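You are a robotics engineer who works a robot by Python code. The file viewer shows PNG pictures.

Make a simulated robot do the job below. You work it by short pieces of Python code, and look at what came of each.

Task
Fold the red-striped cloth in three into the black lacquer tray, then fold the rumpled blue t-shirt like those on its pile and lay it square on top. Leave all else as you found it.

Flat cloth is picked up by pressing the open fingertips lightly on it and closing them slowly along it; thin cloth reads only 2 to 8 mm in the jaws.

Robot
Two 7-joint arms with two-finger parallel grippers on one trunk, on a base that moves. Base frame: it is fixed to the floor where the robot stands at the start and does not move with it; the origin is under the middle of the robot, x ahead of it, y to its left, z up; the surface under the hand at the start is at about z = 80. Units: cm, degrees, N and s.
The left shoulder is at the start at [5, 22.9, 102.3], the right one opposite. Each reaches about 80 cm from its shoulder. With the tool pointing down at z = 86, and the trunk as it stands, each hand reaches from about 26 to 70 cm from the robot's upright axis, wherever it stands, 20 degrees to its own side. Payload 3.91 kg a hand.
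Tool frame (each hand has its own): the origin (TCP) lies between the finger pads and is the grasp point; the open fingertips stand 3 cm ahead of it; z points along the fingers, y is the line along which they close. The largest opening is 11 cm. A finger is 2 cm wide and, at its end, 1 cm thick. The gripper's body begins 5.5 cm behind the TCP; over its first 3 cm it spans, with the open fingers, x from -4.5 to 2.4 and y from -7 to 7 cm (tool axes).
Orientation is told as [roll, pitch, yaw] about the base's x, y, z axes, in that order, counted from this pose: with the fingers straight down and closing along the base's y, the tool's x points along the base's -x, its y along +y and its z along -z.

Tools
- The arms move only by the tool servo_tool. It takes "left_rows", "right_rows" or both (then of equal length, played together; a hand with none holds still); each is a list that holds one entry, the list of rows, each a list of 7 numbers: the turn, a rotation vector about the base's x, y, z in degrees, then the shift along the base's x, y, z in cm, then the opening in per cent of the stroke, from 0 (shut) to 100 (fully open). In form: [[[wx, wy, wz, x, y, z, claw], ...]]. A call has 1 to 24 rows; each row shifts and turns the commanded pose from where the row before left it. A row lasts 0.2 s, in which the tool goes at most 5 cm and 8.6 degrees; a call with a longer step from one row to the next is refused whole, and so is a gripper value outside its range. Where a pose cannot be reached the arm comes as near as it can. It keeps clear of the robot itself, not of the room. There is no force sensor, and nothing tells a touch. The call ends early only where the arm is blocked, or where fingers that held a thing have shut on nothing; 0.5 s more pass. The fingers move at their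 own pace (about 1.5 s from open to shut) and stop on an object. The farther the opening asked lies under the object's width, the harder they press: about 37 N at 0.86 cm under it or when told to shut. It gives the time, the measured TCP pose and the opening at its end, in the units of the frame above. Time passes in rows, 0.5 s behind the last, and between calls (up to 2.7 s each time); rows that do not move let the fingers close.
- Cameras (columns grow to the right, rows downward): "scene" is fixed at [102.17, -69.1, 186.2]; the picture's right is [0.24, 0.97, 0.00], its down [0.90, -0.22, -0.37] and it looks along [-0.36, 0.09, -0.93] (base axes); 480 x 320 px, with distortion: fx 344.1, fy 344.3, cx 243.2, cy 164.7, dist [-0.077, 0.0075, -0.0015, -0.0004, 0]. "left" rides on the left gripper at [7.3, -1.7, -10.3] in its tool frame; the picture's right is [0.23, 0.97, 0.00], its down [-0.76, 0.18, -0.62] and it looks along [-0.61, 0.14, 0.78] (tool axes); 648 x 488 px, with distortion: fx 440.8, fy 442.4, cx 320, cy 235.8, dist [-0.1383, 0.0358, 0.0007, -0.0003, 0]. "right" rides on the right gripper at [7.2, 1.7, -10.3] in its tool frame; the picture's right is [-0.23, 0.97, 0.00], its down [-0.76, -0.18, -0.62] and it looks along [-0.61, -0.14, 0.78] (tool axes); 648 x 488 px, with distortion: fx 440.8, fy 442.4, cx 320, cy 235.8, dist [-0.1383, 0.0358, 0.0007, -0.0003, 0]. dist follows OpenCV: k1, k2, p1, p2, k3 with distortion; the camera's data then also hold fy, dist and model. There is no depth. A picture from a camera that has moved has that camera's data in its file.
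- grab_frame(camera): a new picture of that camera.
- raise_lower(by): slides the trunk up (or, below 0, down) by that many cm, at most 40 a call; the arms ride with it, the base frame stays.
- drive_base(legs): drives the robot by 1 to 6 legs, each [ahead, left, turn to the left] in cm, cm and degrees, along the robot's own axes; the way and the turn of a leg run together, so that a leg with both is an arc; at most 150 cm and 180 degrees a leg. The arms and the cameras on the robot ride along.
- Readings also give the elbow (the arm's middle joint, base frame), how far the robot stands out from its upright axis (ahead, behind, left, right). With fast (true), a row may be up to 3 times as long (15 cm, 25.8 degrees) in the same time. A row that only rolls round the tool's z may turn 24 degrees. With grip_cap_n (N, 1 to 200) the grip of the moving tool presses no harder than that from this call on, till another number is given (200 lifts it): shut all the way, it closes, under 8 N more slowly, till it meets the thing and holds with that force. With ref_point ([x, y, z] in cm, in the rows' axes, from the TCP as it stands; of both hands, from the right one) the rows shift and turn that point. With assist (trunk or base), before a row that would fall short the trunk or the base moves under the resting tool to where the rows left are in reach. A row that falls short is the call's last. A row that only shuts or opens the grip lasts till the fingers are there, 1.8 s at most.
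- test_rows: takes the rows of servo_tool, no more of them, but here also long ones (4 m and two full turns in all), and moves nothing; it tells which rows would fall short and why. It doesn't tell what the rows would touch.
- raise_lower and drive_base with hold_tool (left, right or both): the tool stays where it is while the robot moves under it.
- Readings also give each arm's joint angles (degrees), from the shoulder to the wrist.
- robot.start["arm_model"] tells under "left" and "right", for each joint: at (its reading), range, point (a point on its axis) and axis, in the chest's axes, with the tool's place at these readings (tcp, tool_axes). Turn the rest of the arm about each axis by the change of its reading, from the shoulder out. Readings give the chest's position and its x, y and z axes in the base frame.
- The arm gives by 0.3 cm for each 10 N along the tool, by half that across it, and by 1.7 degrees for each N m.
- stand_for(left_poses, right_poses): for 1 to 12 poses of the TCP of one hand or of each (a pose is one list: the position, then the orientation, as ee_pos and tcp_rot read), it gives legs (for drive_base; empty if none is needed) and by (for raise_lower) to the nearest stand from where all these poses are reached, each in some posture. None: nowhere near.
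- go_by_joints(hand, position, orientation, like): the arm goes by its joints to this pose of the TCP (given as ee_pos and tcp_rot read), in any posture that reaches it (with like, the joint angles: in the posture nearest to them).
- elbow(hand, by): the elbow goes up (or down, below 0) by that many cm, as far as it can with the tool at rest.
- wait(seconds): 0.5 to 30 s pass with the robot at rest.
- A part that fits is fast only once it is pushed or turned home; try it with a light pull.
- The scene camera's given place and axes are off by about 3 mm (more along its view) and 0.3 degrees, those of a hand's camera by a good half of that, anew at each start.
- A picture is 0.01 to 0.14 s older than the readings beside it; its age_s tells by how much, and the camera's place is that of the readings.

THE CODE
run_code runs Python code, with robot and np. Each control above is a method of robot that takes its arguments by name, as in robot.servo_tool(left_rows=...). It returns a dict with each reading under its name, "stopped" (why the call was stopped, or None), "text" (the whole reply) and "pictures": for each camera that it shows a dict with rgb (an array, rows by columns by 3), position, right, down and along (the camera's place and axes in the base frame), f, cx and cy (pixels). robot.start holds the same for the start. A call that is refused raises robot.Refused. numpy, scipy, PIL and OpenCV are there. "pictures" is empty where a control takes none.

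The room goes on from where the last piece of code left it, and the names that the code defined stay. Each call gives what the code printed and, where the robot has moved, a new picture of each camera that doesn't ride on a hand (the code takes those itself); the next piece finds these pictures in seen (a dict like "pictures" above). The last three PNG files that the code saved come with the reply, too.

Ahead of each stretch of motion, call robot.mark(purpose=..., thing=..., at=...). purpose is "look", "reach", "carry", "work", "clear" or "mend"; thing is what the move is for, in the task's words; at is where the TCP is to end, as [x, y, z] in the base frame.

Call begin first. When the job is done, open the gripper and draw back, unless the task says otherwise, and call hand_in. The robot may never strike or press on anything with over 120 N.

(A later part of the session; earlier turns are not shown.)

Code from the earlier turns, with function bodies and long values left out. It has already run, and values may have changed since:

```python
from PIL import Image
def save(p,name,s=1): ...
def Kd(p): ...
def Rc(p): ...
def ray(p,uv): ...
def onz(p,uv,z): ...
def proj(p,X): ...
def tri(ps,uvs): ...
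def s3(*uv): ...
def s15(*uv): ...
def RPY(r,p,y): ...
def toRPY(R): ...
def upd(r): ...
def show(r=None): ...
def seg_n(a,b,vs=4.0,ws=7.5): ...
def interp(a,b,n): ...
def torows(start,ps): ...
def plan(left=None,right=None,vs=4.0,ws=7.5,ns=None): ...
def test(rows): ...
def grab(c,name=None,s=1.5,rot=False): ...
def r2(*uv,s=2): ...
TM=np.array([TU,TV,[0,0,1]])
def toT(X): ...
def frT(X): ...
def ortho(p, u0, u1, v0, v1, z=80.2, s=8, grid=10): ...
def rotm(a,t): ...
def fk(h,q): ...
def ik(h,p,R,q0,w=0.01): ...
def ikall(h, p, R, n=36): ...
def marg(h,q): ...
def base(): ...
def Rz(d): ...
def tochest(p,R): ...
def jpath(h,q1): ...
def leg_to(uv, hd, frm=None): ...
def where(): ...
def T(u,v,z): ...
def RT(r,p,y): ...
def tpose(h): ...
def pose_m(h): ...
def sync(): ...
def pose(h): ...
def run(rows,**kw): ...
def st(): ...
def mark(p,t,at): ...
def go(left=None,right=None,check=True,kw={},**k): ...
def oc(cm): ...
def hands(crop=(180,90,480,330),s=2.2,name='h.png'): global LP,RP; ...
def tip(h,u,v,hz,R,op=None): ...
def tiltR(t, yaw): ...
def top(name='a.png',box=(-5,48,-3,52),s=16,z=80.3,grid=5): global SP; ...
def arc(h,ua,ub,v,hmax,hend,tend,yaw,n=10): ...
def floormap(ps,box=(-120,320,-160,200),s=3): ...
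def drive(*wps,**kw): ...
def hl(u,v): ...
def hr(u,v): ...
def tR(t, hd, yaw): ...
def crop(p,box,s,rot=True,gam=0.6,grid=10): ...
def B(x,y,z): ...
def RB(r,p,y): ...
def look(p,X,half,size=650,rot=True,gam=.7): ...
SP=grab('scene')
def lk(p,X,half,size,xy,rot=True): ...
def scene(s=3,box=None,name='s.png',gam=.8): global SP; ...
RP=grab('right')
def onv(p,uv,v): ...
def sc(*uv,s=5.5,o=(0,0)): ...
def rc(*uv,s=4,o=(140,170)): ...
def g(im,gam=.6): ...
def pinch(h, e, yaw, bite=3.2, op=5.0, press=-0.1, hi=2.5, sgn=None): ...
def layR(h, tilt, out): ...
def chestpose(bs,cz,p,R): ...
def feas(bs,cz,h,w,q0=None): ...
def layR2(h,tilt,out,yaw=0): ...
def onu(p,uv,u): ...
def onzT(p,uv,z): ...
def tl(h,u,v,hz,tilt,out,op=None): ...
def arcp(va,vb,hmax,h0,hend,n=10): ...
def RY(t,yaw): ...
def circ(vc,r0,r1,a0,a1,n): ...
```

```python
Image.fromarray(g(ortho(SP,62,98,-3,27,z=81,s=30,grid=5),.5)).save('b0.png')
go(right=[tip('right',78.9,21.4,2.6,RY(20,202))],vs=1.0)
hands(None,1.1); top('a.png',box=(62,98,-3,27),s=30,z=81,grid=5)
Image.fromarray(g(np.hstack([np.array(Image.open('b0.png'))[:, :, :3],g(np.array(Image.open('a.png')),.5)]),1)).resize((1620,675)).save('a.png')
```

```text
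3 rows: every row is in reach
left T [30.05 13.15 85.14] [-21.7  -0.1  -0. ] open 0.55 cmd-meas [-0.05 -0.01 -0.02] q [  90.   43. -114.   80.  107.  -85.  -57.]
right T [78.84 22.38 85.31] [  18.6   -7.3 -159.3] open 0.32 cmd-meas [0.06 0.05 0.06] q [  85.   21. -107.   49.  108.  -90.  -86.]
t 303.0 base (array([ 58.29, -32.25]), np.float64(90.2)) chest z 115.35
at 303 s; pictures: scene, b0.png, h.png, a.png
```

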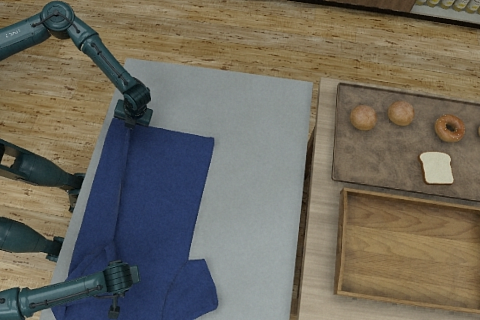

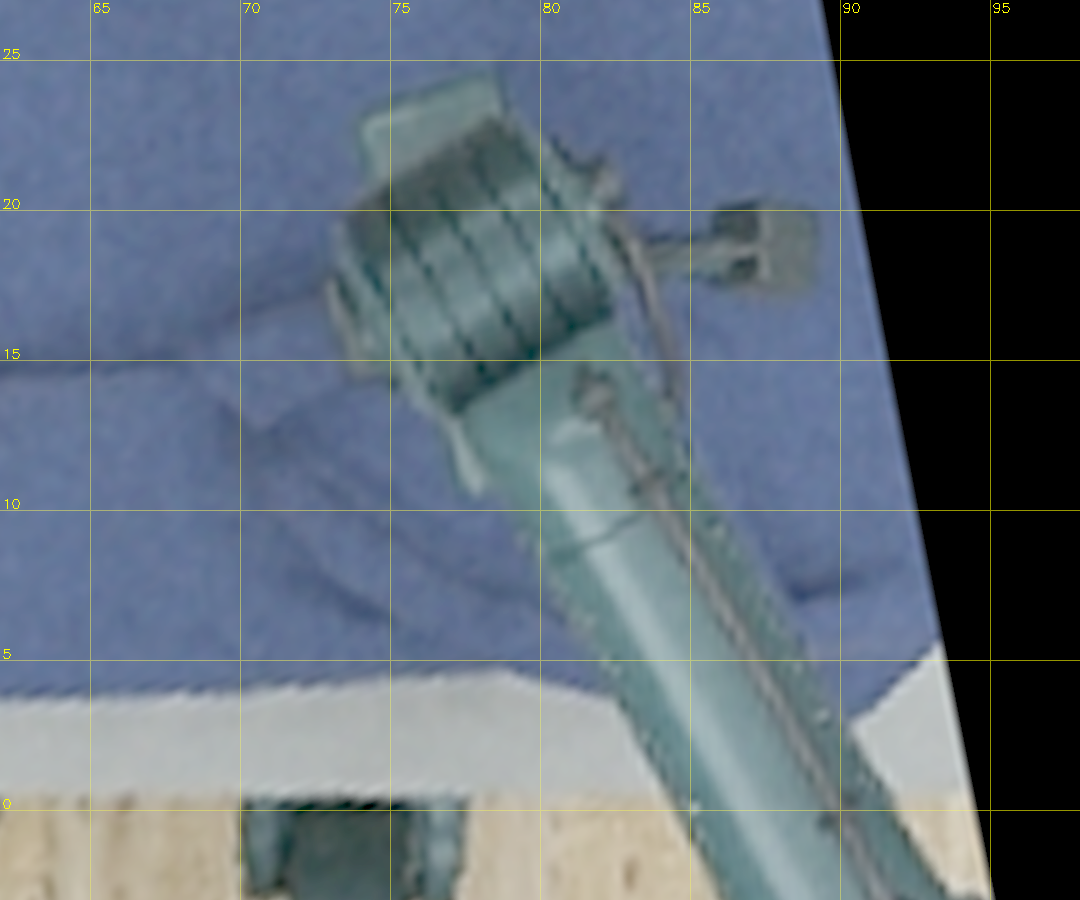

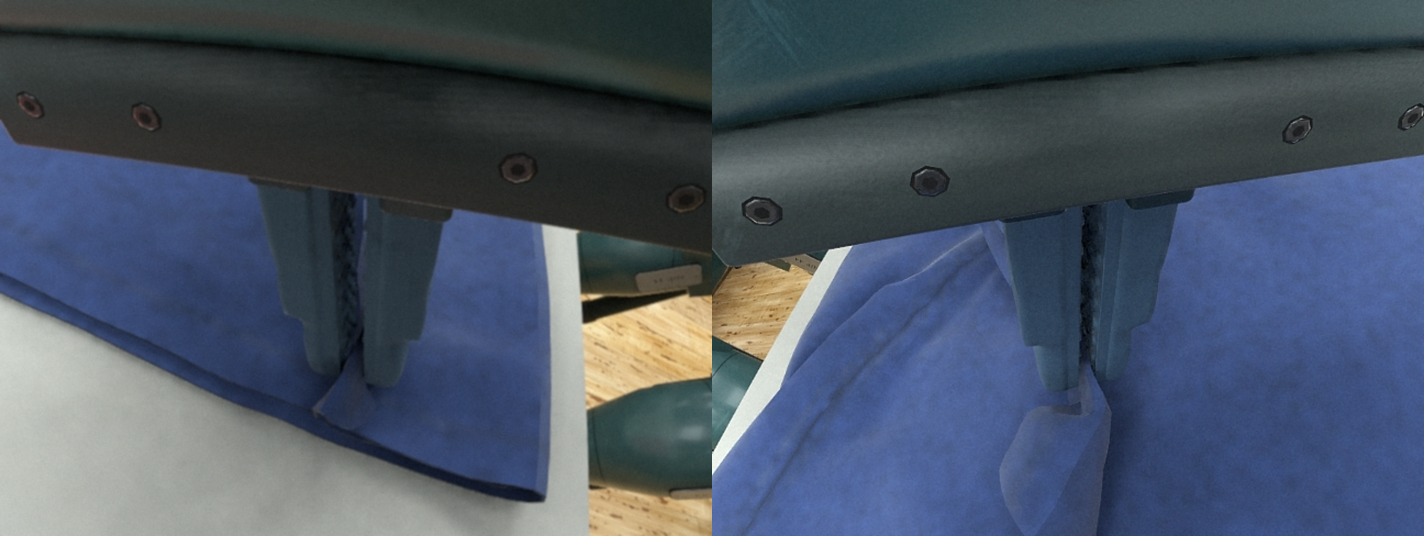

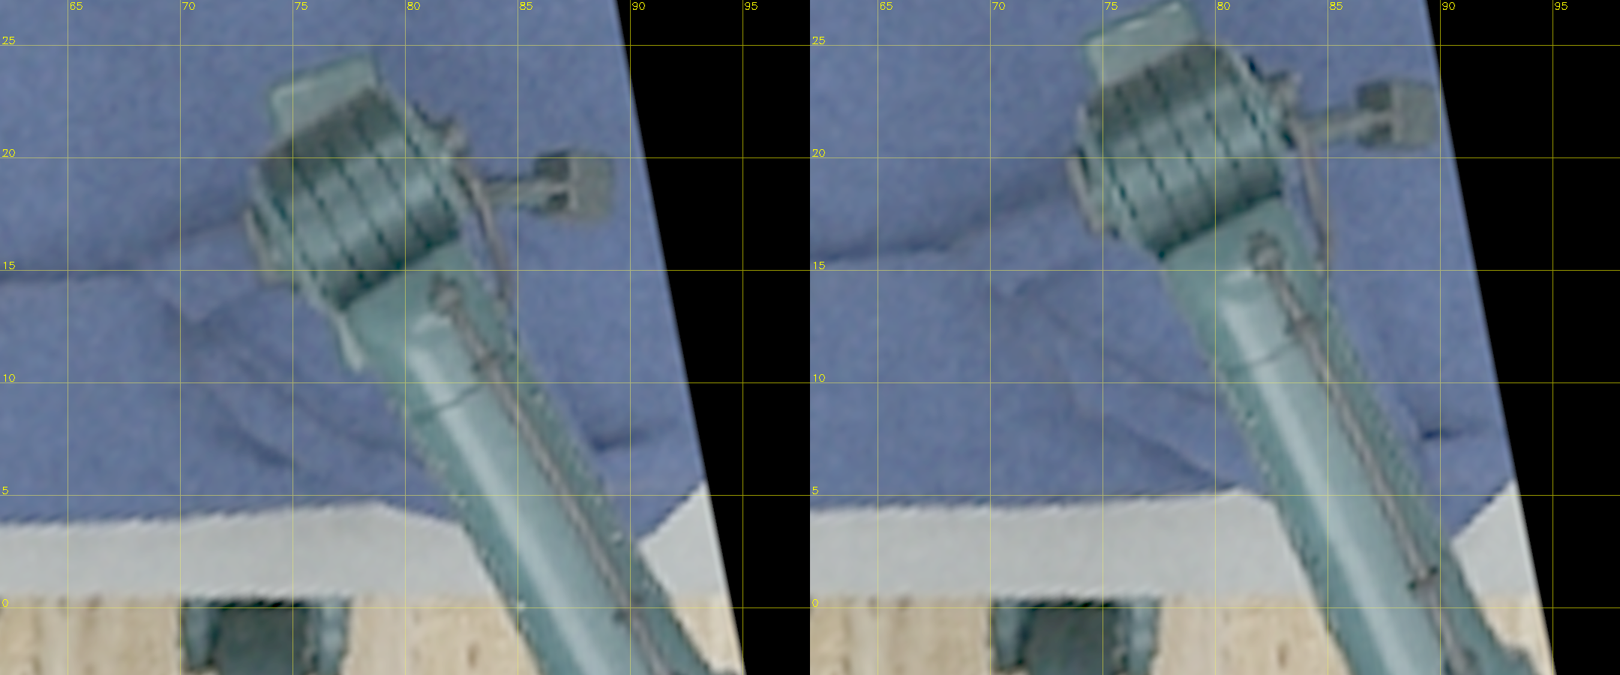

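```python
mark('clear','rumpled blue t-shirt',T(90,2,96))
go(right=[tip('right',78.8,21.8,2.4,RY(20,202),oc(2.4)),tip('right',78,24.8,2.4,RY(12,200),oc(3)),tip('right',79,25,7,RY(4,190),oc(4)),tip('right',90,1,13,RT(0,0,110),oc(4))],vs=[2,1.5,2.5,4],ns=[3,0,0,0],ws=8.4)
hands(None,1.1); top('a.png',box=(50,98,-3,33),s=26,z=81,grid=5)
Image.fromarray(g(ortho(RP,72,104,-3,28,z=81,s=30,grid=5),.55)).save('b.png')
```

```text
17 rows: every row is in reach
left T [30.03 13.15 85.13] [-21.7  -0.1  -0. ] open 0.55 cmd-meas [-0.03 -0.02 -0.01] q [  90.   43. -114.   80.  107.  -84.  -57.]
right T [89.99  1.   95.96] [ -0.1  -0.1 109.8] open 4.03 cmd-meas [ 0.01  0.   -0.01] q [ 112.   80. -114.  130.   91.  -85.   30.]
t 307.3 base (array([ 58.3 , -32.24]), np.float64(90.2)) chest z 115.47
at 307 s; pictures: scene, h.png, a.png, b.png
```

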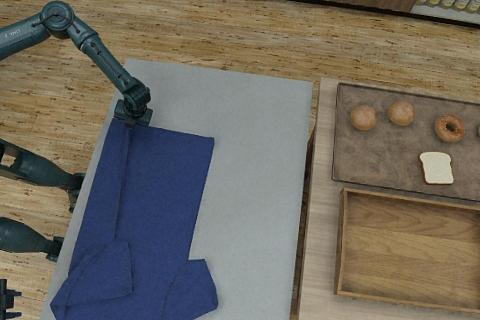

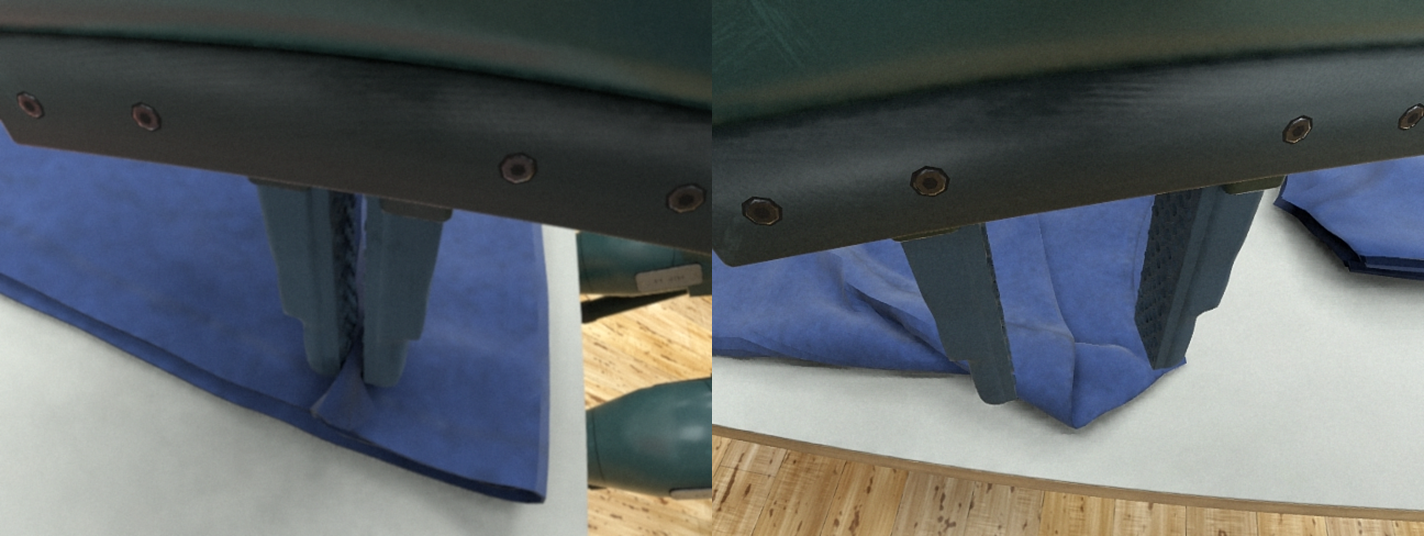

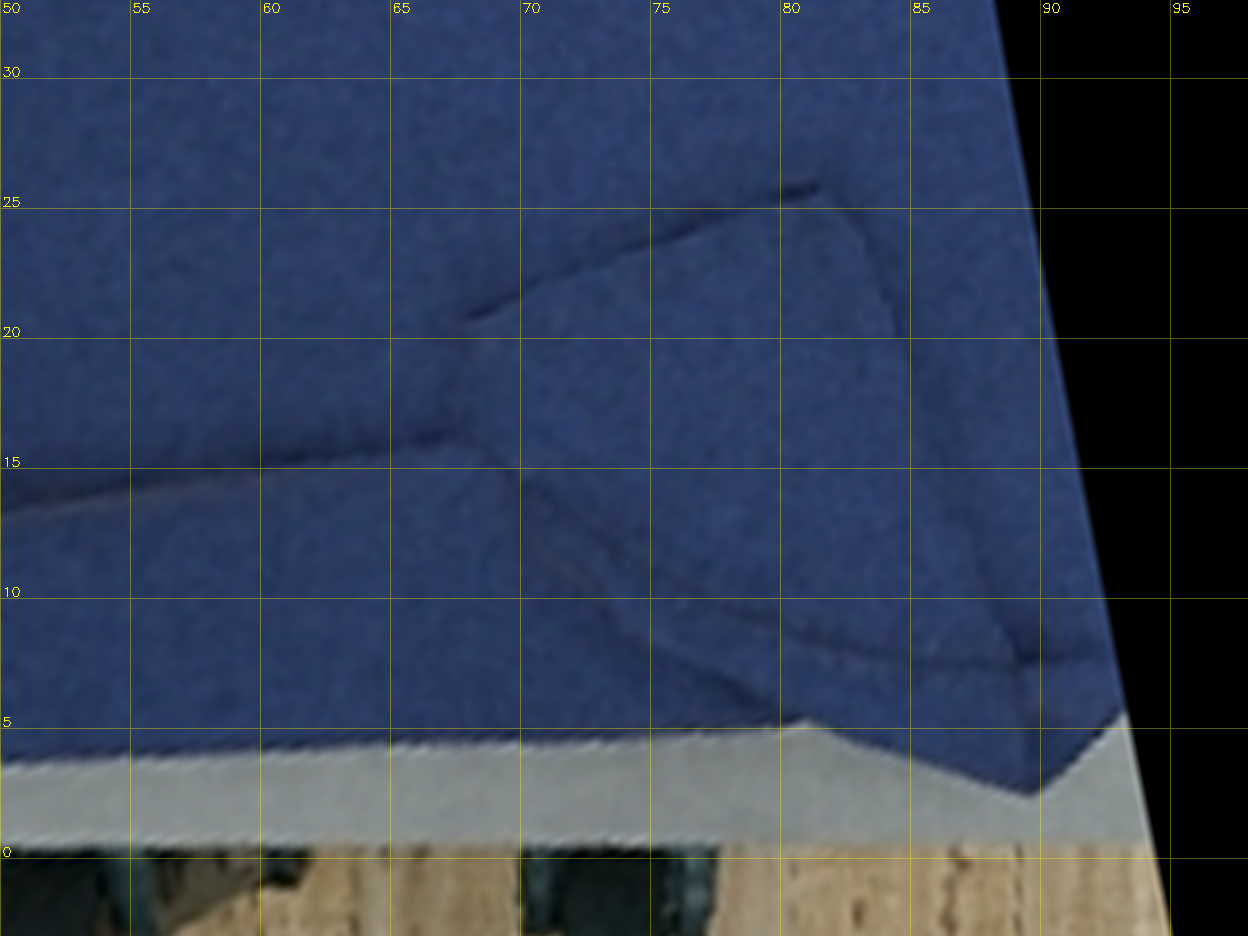

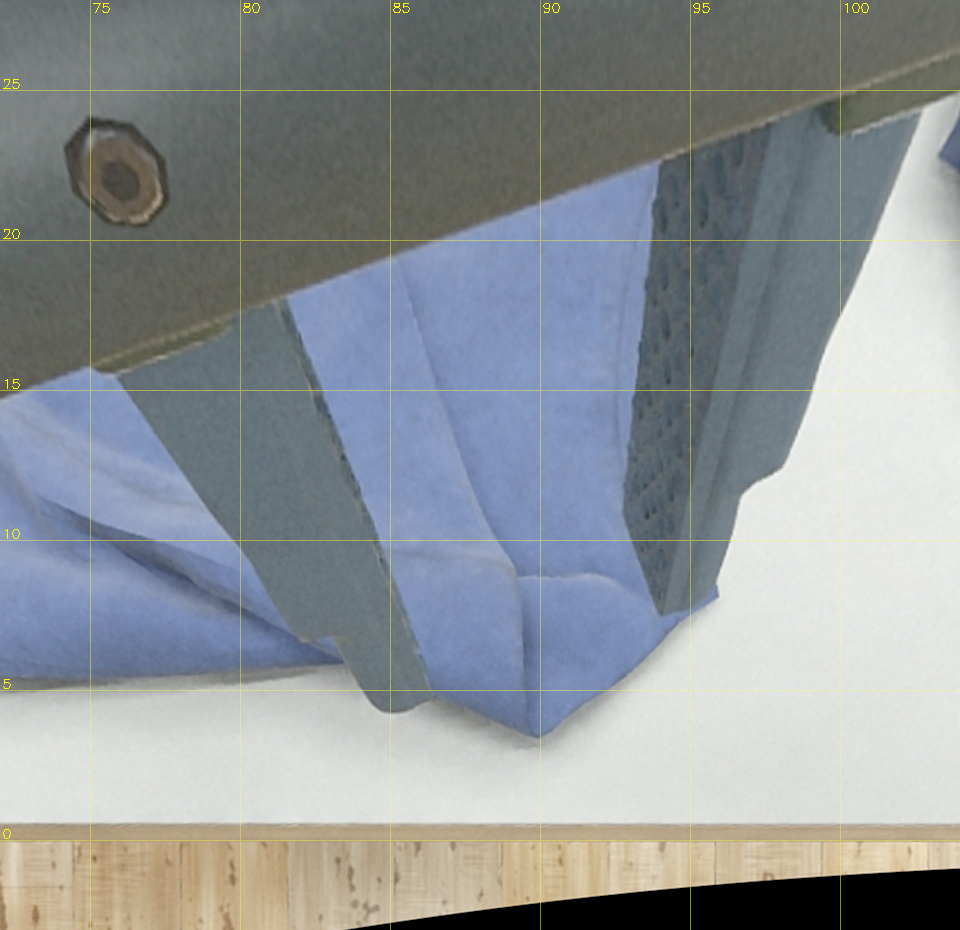

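```python
mark('clear','rumpled blue t-shirt',T(31,18,92))
go(left=[tip('left',30,12.4,1.7,RY(21,0),oc(2.4)),tip('left',30,15.6,1.7,RY(12,0),oc(3)),tip('left',30.5,17,6,RY(4,0),oc(4)),(B(61.5,11.8,100),RB(0,0,-102),oc(4.2))],
   right=[(T(90,2,97),RT(0,0,120)),(T(91,7,99),RT(0,0,140)),(T(92,13,100),RT(0,0,158)),(B(61.3,-37.3,99.5),RB(0,0,98),oc(4.4))],vs=[2,1.8,3,4],ns=[3,3,2,0],ws=8.4)
mark('reach','rumpled blue t-shirt',T(79.8,49,90))
drive((56,-19,102))
r=upd(robot.raise_lower(by=-10)); sync(); print(r['stopped']); st()
hands(None,1.1); top('a.png',box=(20,98,-8,56),s=16,z=80.8,grid=10)
Image.fromarray(g(np.hstack([ortho(LP,24,46,30,48,z=80.9,s=32,grid=2),ortho(RP,64,86,40,58,z=80.4,s=32,grid=2)]))).save('b.png')
```

```text
16 rows: every row is in reach
left T [ 46.38  29.24 100.02] [  0.    0.2 -11.8] open 4.06 cmd-meas [-0.09 -0.02 -0.02] q [  98.   11. -102.   47.  103.  -88.  -68.]
right T [95.31 29.19 99.4 ] [   0.2   -0.2 -171.7] open 4.32 cmd-meas [ 0.07 -0.    0.1 ] q [  99.   35. -106.   44.  103.  -88.  -91.]
t 310.9 base (array([ 58.3 , -32.24]), np.float64(90.2)) chest z 115.45
[[13.4, 0.9, 11.8]] stopped None dt 1.6 (array([ 55.87, -19.02]), np.float64(102.4))
None
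left T [31.65 38.8  90.08] [0.2 0.2 0.1] open 4.06 cmd-meas [0. 0. 0.] q [  98.   12. -102.   47.  102.  -88.  -67.]
right T [79.74 48.83 89.52] [  -0.1   -0.1 -160. ] open 4.32 cmd-meas [0. 0. 0.] q [  99.   36. -105.   44.  102.  -88.  -90.]
t 314.1 base (array([ 55.86, -18.97]), np.float64(102.5)) chest z 105.7
at 314 s; pictures: scene, h.png, a.png, b.png
```

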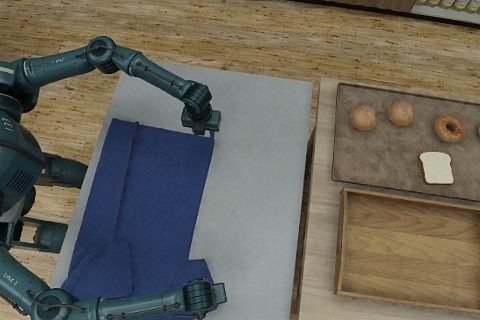

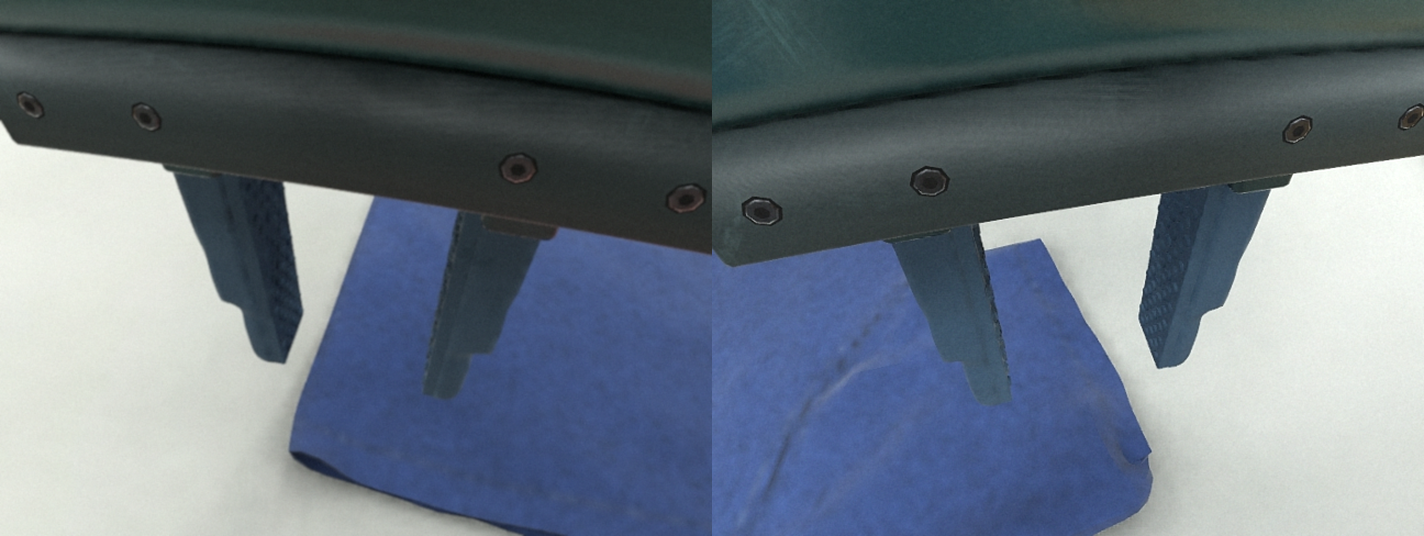

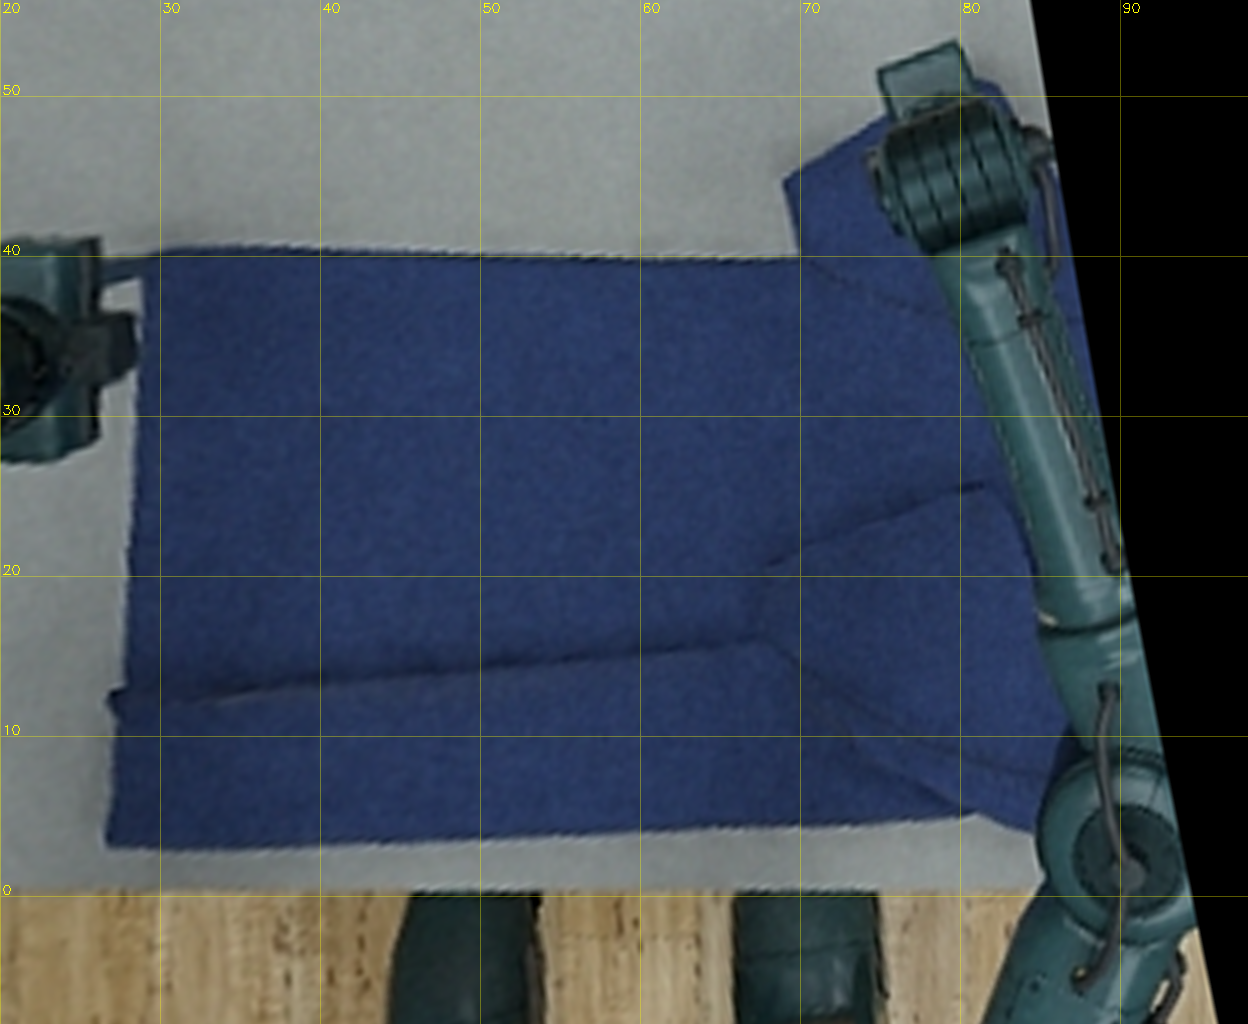

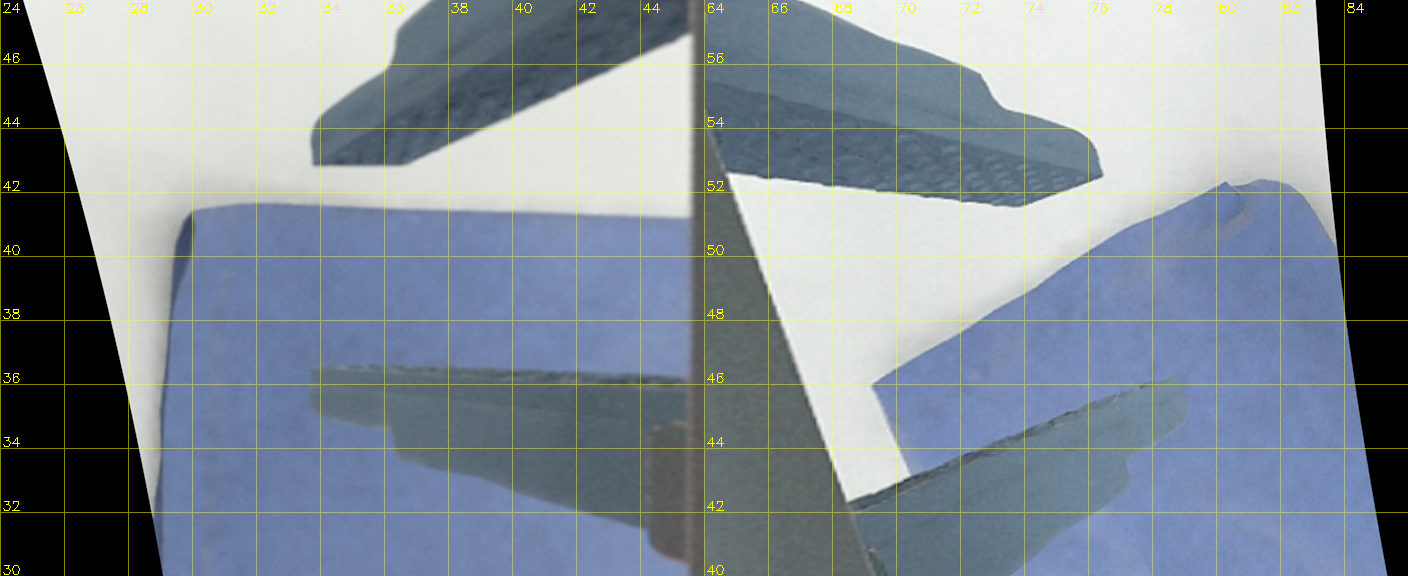

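```python
def pinch2(h,e,yaw,sgn,bite=3.5,op=4.2,press=-0.15,hi=2.5,lean=1.5):
    R0_=RT(0,0,yaw); n=(TM@R0_[:,1])[:2]*sgn; e=np.array(e,float)
    ax=TM.T@np.array([-n[1],n[0],0]); R=rotm(ax,np.radians(lean))@R0_   # outer finger a little lower
    a=e+n*(op/2-bite); b=e+n*(0.15-bite)
    assert (R[:,1]*sgn)[2]<=1e-6
    return [tip(h,*a,hi,R,oc(op)),tip(h,*a,0.6,R),tip(h,*a,press,R),tip(h,*b,press,R,0)]
ZT={'left':80.6,'right':79.9}
l=pinch2('left',(32.4,41.6),-1,1); r_=pinch2('right',(79.2,51.7),205,-1,bite=3.7,op=4.4)
print([toT(w[0]) for w in l+r_])
go(left=l[:3],right=r_[:3],vs=2.5,ns=[0,1,2])
hands((150,170,500,488),2)
```

```text
[array([32.38, 40.28, 86.1 ]), array([32.38, 40.28, 84.2 ]), array([32.38, 40.28, 83.45]), array([32.34, 38.33, 83.45]), array([79.8 , 50.41, 85.4 ]), array([79.8 , 50.41, 83.5 ]), array([79.8 , 50.41, 82.75]), array([80.67, 48.55, 82.75])]
5 rows: every row is in reach
left T [32.4  40.25 83.67] [-1.5 -0.2 -1.1] open 4.06 cmd-meas [-0.02  0.03 -0.22] q [  90.    4. -101.   34.  100.  -85.  -74.]
right T [79.74 50.43 82.85] [   1.6    0.  -155.2] open 4.32 cmd-meas [ 0.06 -0.02 -0.1 ] q [  89.   27. -103.   28.  102.  -85. -103.]
t 315.4 base (array([ 55.86, -18.97]), np.float64(102.5)) chest z 105.72
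at 315 s; pictures: scene, h.png
```

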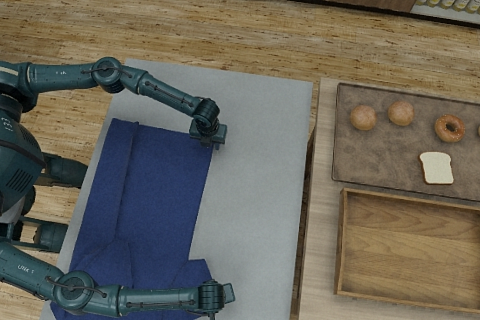

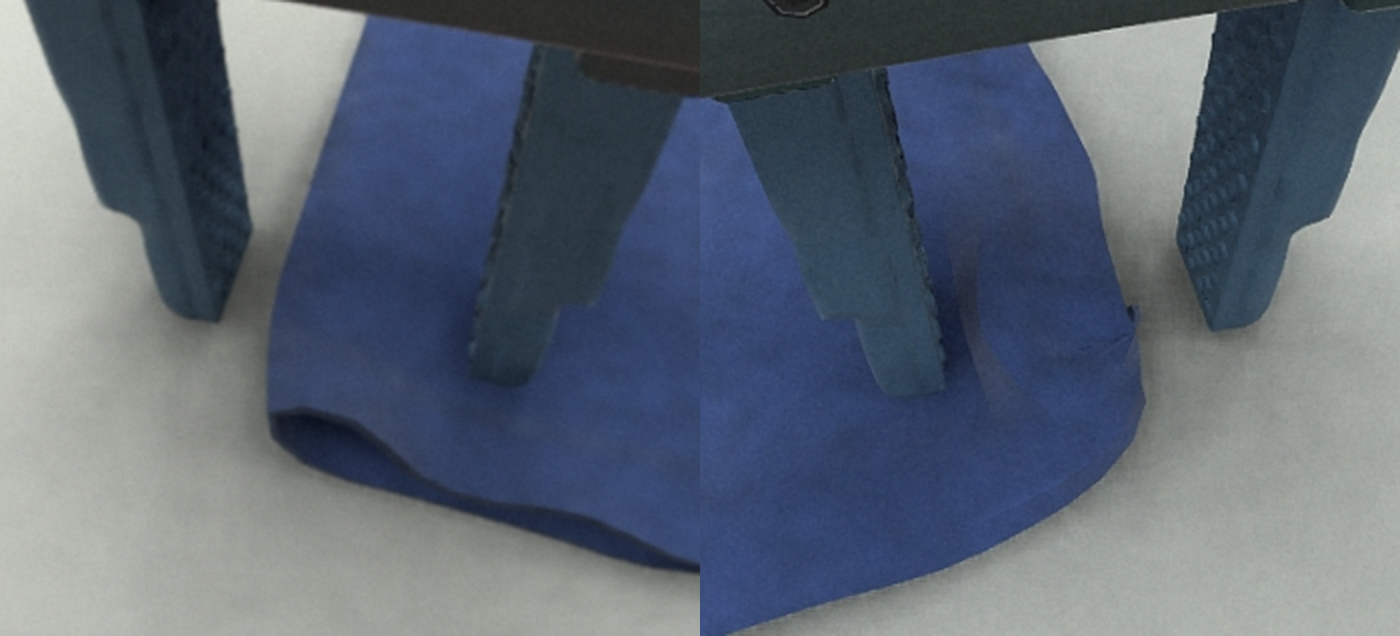

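```python
import inspect
st()
print([ (np.round(toT(w[0]),2), w[2]) for w in l]); print([ (np.round(toT(w[0]),2), w[2]) for w in r_])
```

```text
left T [32.4  40.25 83.67] [-1.5 -0.2 -1.1] open 4.06 cmd-meas [-0.02  0.03 -0.22] q [  90.    4. -101.   34.  100.  -85.  -74.]
right T [79.74 50.43 82.85] [   1.6    0.  -155.2] open 4.32 cmd-meas [ 0.06 -0.02 -0.1 ] q [  89.   27. -103.   28.  102.  -85. -103.]
t 315.4 base (array([ 55.86, -18.97]), np.float64(102.5)) chest z 105.72
[(array([32.38, 40.28, 86.1 ]), 38.18181818181819), (array([32.38, 40.28, 84.2 ]), None), (array([32.38, 40.28, 83.45]), None), (array([32.34, 38.33, 83.45]), 0)]
[(array([79.8 , 50.41, 85.4 ]), 40.0), (array([79.8 , 50.41, 83.5 ]), None), (array([79.8 , 50.41, 82.75]), None), (array([80.67, 48.55, 82.75]), 0)]
at 315 s; pictures: none, as the robot has not moved
```

```python
mark('reach','far side of the blue t-shirt',l[3][0])
go(left=[l[3]],right=[r_[3]],ns=[8],check=False)
hands(None,1.1)
top('a.png',(20,100,-5,60),12)
```

```text
left T [32.3  38.41 83.72] [-1.2  0.1 -1.2] open 0.55 cmd-meas [ 0.04 -0.08 -0.27] q [  92.   10. -103.   47.  101.  -83.  -68.]
right T [80.61 48.48 82.9 ] [   1.1    0.  -154.8] open 0.38 cmd-meas [ 0.06  0.07 -0.15] q [  91.   36. -103.   43.  100.  -83.  -97.]
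t 317.7 base (array([ 55.86, -18.97]), np.float64(102.5)) chest z 105.81
at 318 s; pictures: scene, h.png, a.png
```

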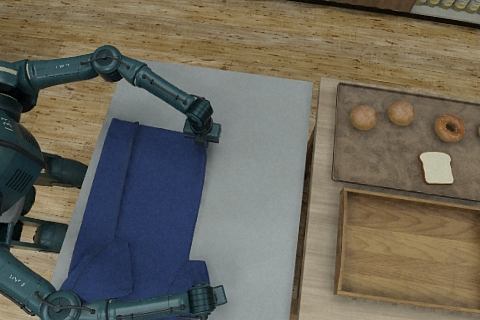

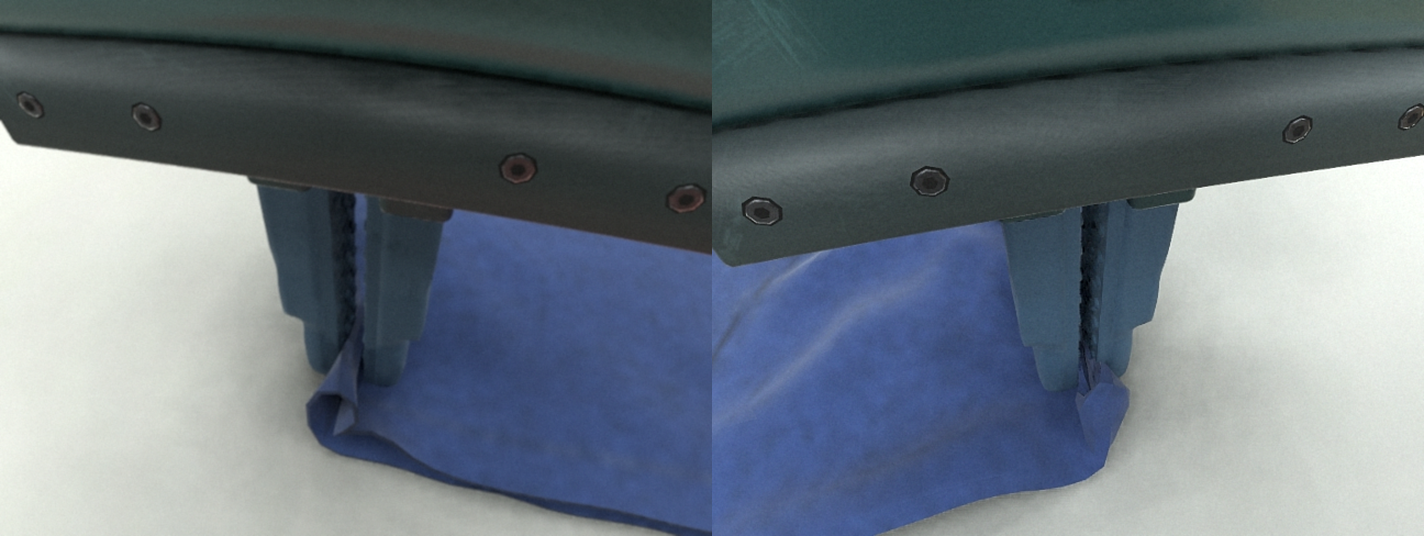

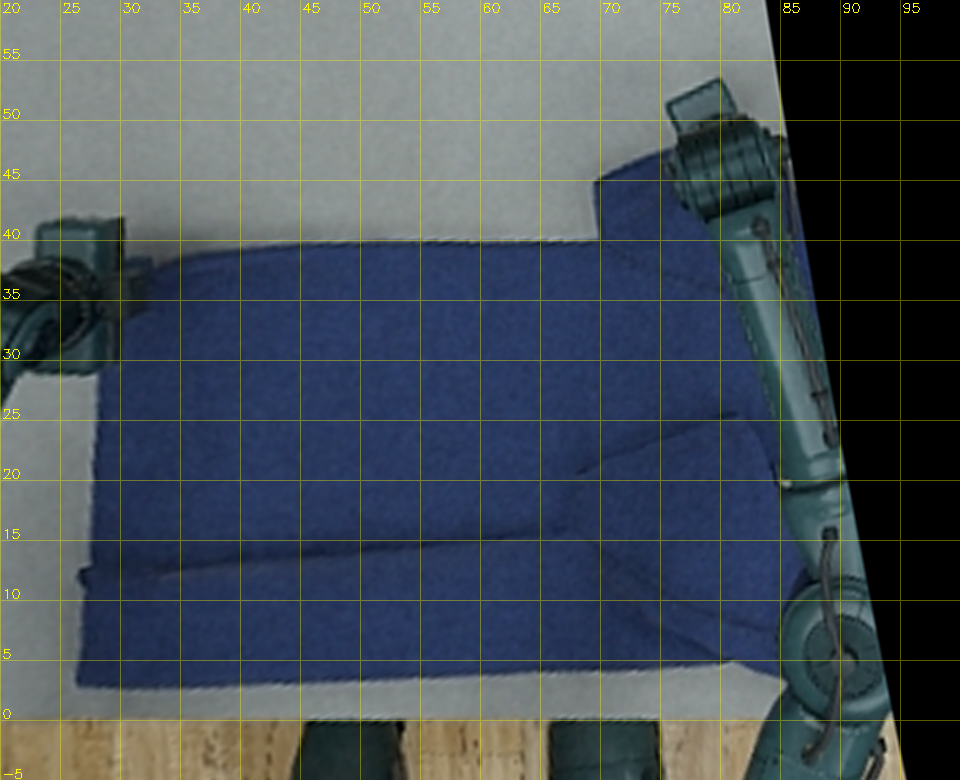

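```python
def farL(a,r=7.0,vc=31.3):
    t=min(1,a/165); return tip('left',32.3,vc+r*np.cos(np.radians(a)),r*np.sin(np.radians(a)),RY(-22*t,-1))
def farR(a,r=16.6,vc=31.8):
    t=min(1,a/171); return tip('right',80.7+0.2*t,vc+r*np.cos(np.radians(a)),r*np.sin(np.radians(a)),RY(-24*t,205-45*t))
A=[12,25,38,52,66,80,95,110,125,140,155,168]
Lw=[farL(a) for a in A]; Rw=[farR(a) for a in A]
test(plan(left=Lw,right=Rw,vs=2.4))
mark('work','fold the far side of the blue t-shirt in',Rw[-1][0])
go(left=Lw[:7],right=Rw[:7],vs=2.4)
hands(None,1.1)
top('a.png',(20,100,-5,60),12)
```

```text
24 rows: right hand would fall short: row 20, 21, 22, 23, 24 (row 20: joint 4 at its end (1 is at the shoulder); short by 0.9 cm and 1.0 degrees; the last pose is in reach with the trunk moved by 15.0 cm; with assist the robot looks for a place from which the rows are in reach)
14 rows: every row is in reach
left T [32.3  30.05 90.36] [12.8  0.3 -1. ] open 0.23 cmd-meas [-0.   -0.02  0.14] q [ 104.   33. -104.   94.   92.  -75.  -43.]
right T [80.81 29.64 99.27] [-13.3   0.1 180. ] open 0.35 cmd-meas [-0.    0.02  0.09] q [ 123.   72. -104.  114.   95.  -94.  -37.]
t 321.2 base (array([ 55.88, -18.93]), np.float64(101.8)) chest z 105.47
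at 322 s; pictures: scene, h.png, a.png
```

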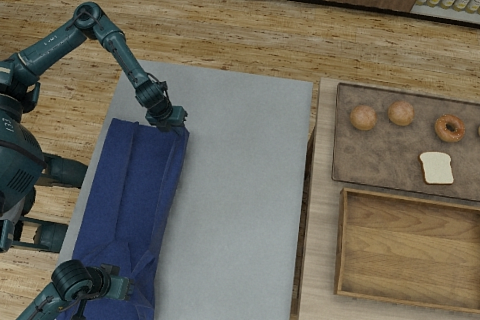

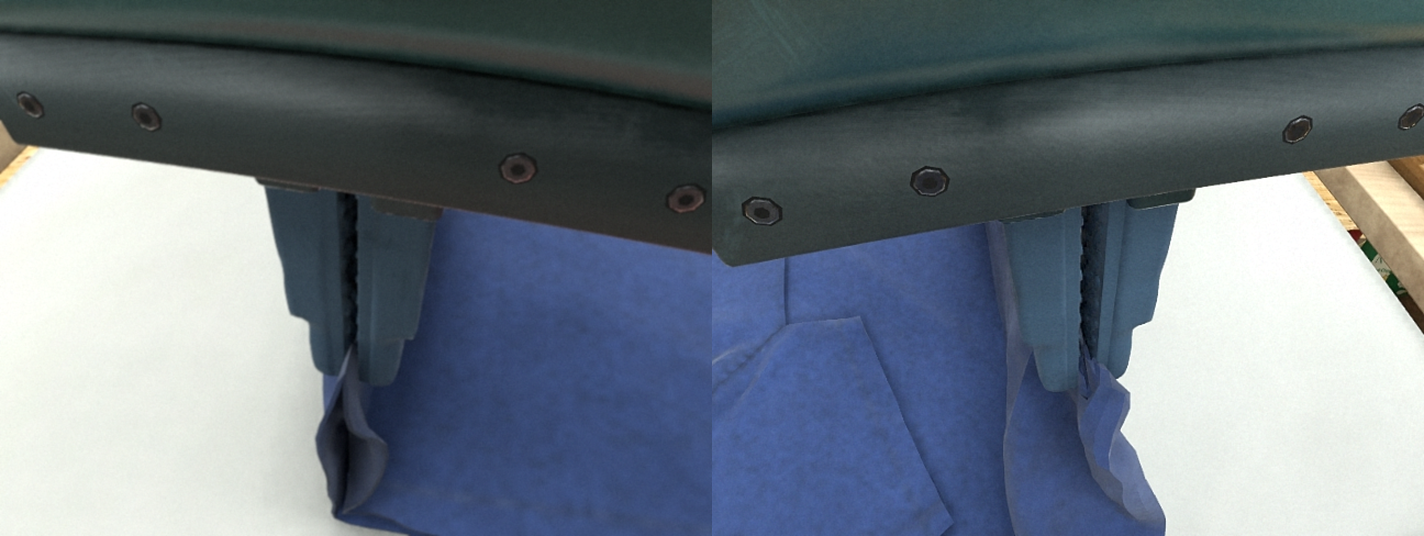

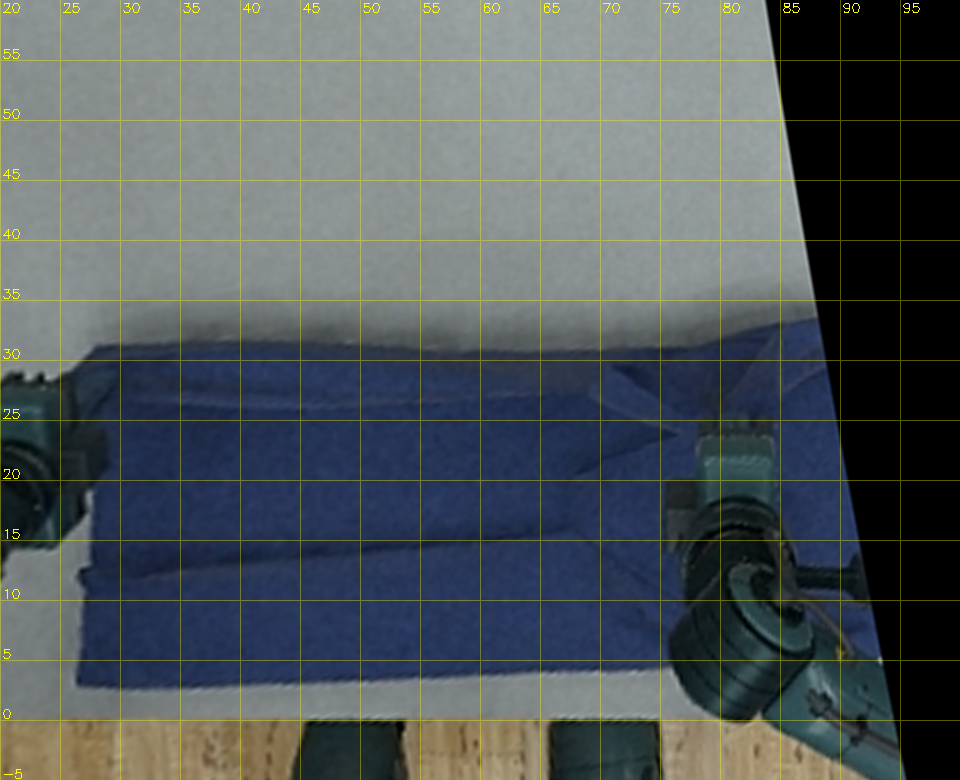

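```python
for bs in [(57,-29,100),(58,-31,98)]:
    for h,w in (('left',Lw[6]),('left',Lw[-1]),('right',Rw[6]),('right',Rw[-1])):
        q,e,pts=feas(bs,105.5,h,w); print(bs,h,np.round(q),np.round(e,2))
```

```text
(57, -29, 100) left [ 94.  22. -89.  63.  86. -82. -60.] 0.0
(57, -29, 100) left [ 90.  38. -96.  94.  73. -70. -40.] 0.0
(57, -29, 100) right [103.  55. -86.  87.  88. -95. -48.] 0.0
(57, -29, 100) right [ 89.  80. -94. 135.  65. -77.  -3.] 0.0
(58, -31, 98) left [ 93.  23. -89.  58.  86. -82. -64.] 0.0
(58, -31, 98) left [ 90.  39. -95.  91.  74. -69. -44.] 0.0
(58, -31, 98) right [102.  47. -87.  79.  87. -94. -51.] 0.0
(58, -31, 98) right [ 90.  73. -94. 129.  65. -77.  -3.] 0.0
at 322 s; pictures: none, as the robot has not moved
```

```python
drive((58,-30,101.8),hold_tool='both')
st()
Lw2=[farL(a) for a in (110,125,140,152)]; Rw2=[farR(a) for a in (110,125,140,156)]
go(left=Lw2,right=Rw2,vs=2.4)
hands(None,1.1)
top('a.png',(20,100,-5,60),12)
```

```text
[[-11.3, 0.2, 0.0]] stopped None dt 3.3 (array([ 58.13, -29.77]), np.float64(102.2))
left T [32.18 30.16 90.33] [12.6  0.1 -1. ] open 0.23 cmd-meas [0. 0. 0.] q [  99.   17. -101.   56.   96.  -76.  -65.]
right T [80.81 29.73 99.23] [ -13.2   -0.2 -179.8] open 0.35 cmd-meas [0. 0. 0.] q [ 116.   55. -105.   87.   95.  -87.  -48.]
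t 324.5 base (array([ 58.13, -29.77]), np.float64(102.2)) chest z 105.45
8 rows: every row is in reach
left T [32.29 24.1  86.67] [20.2  0.4 -1. ] open 0.23 cmd-meas [ 0.01 -0.02  0.03] q [ 100.   32. -106.   86.   84.  -65.  -46.]
right T [80.85 15.48 89.45] [-21.   -6.1 165. ] open 0.35 cmd-meas [ 0.03  0.04 -0.01] q [ 110.   79. -108.  132.   74.  -79.   -7.]
t 326.7 base (array([ 58.12, -29.73]), np.float64(102.2)) chest z 105.58
at 327 s; pictures: scene, h.png, a.png
```

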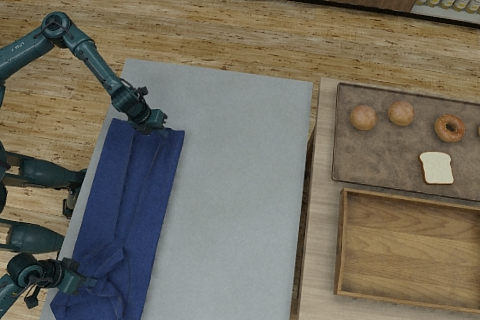

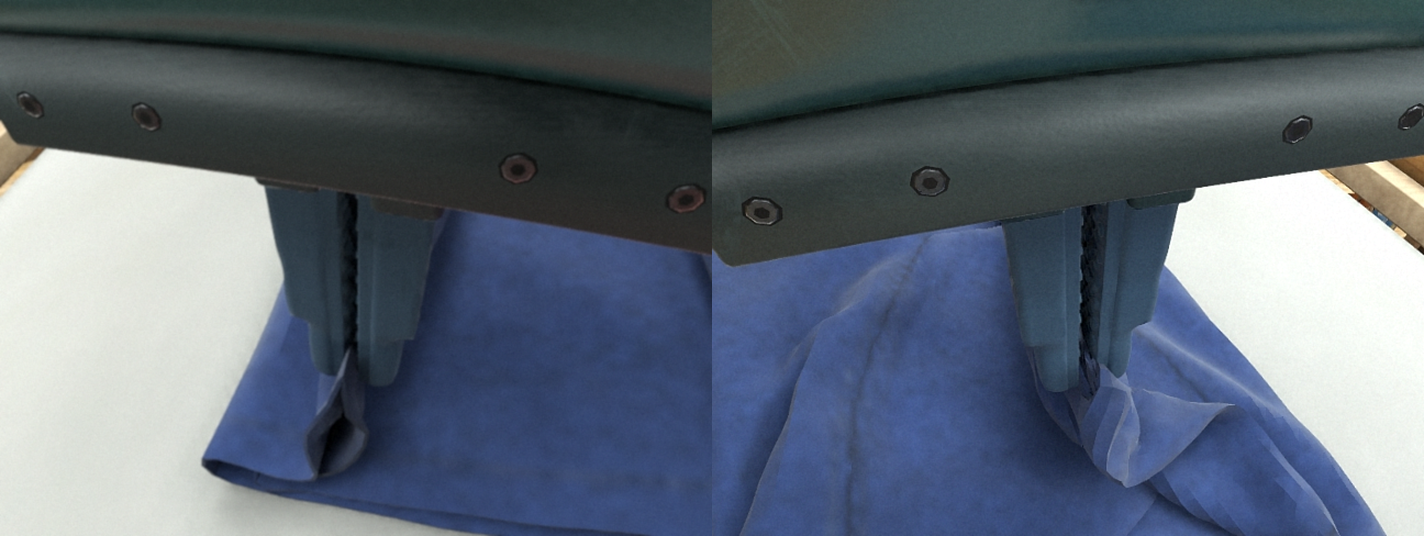

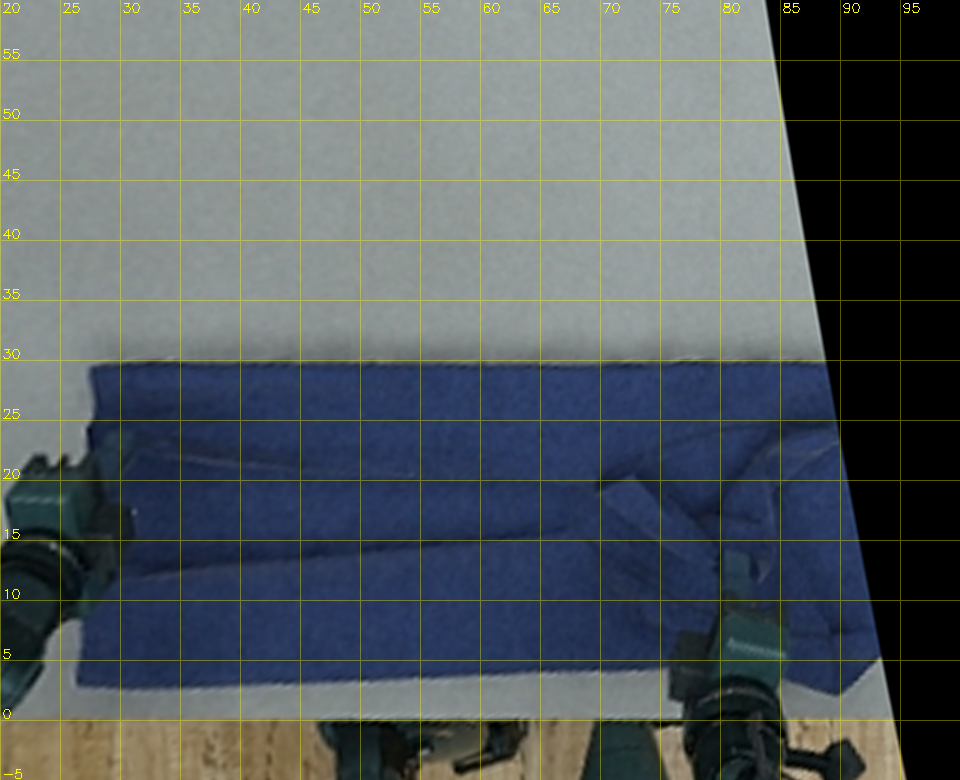

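```python
go(left=[tip('left',32.3,24.7,1.7,RY(-22,-1))],right=[tip('right',80.9,15.6,2.8,RY(-24,158))],vs=1.6)
hands(None,1.1)
top('a.png',(20,100,-5,40),14)
scene(4,(30,200,200,320),0.7)
```

```text
3 rows: every row is in reach
left T [32.38 23.56 85.03] [22.   0.3 -1. ] open 0.23 cmd-meas [-0.08  0.01  0.05] q [  98.   33. -107.   89.   80.  -62.  -43.]
right T [80.91 14.38 85.39] [-22.3  -8.6 159.6] open 0.35 cmd-meas [-0.01  0.    0.05] q [ 104.   80. -111.  135.   64.  -75.    4.]
t 328.2 base (array([ 58.12, -29.73]), np.float64(102.2)) chest z 105.58
Traceback (most recent call last):
  File "code91", line 4, in <module>
    scene(4,(30,200,200,320),0.7)
    ~~~~~^^^^^^^^^^^^^^^^^^^^^^^^
  File "code46", line 10, in scene
    im.resize((int(im.width*s),int(im.height*s)),Image.LANCZOS).save(name)
    ~~~~~~~~~~~~~~~~~~~~~~~~~~~~~~~~~~~~~~~~~~~~~~~~~~~~~~~~~~~~~~~~^^^^^^
ValueError: unknown file extension:
at 328 s; pictures: scene, h.png, a.png
```

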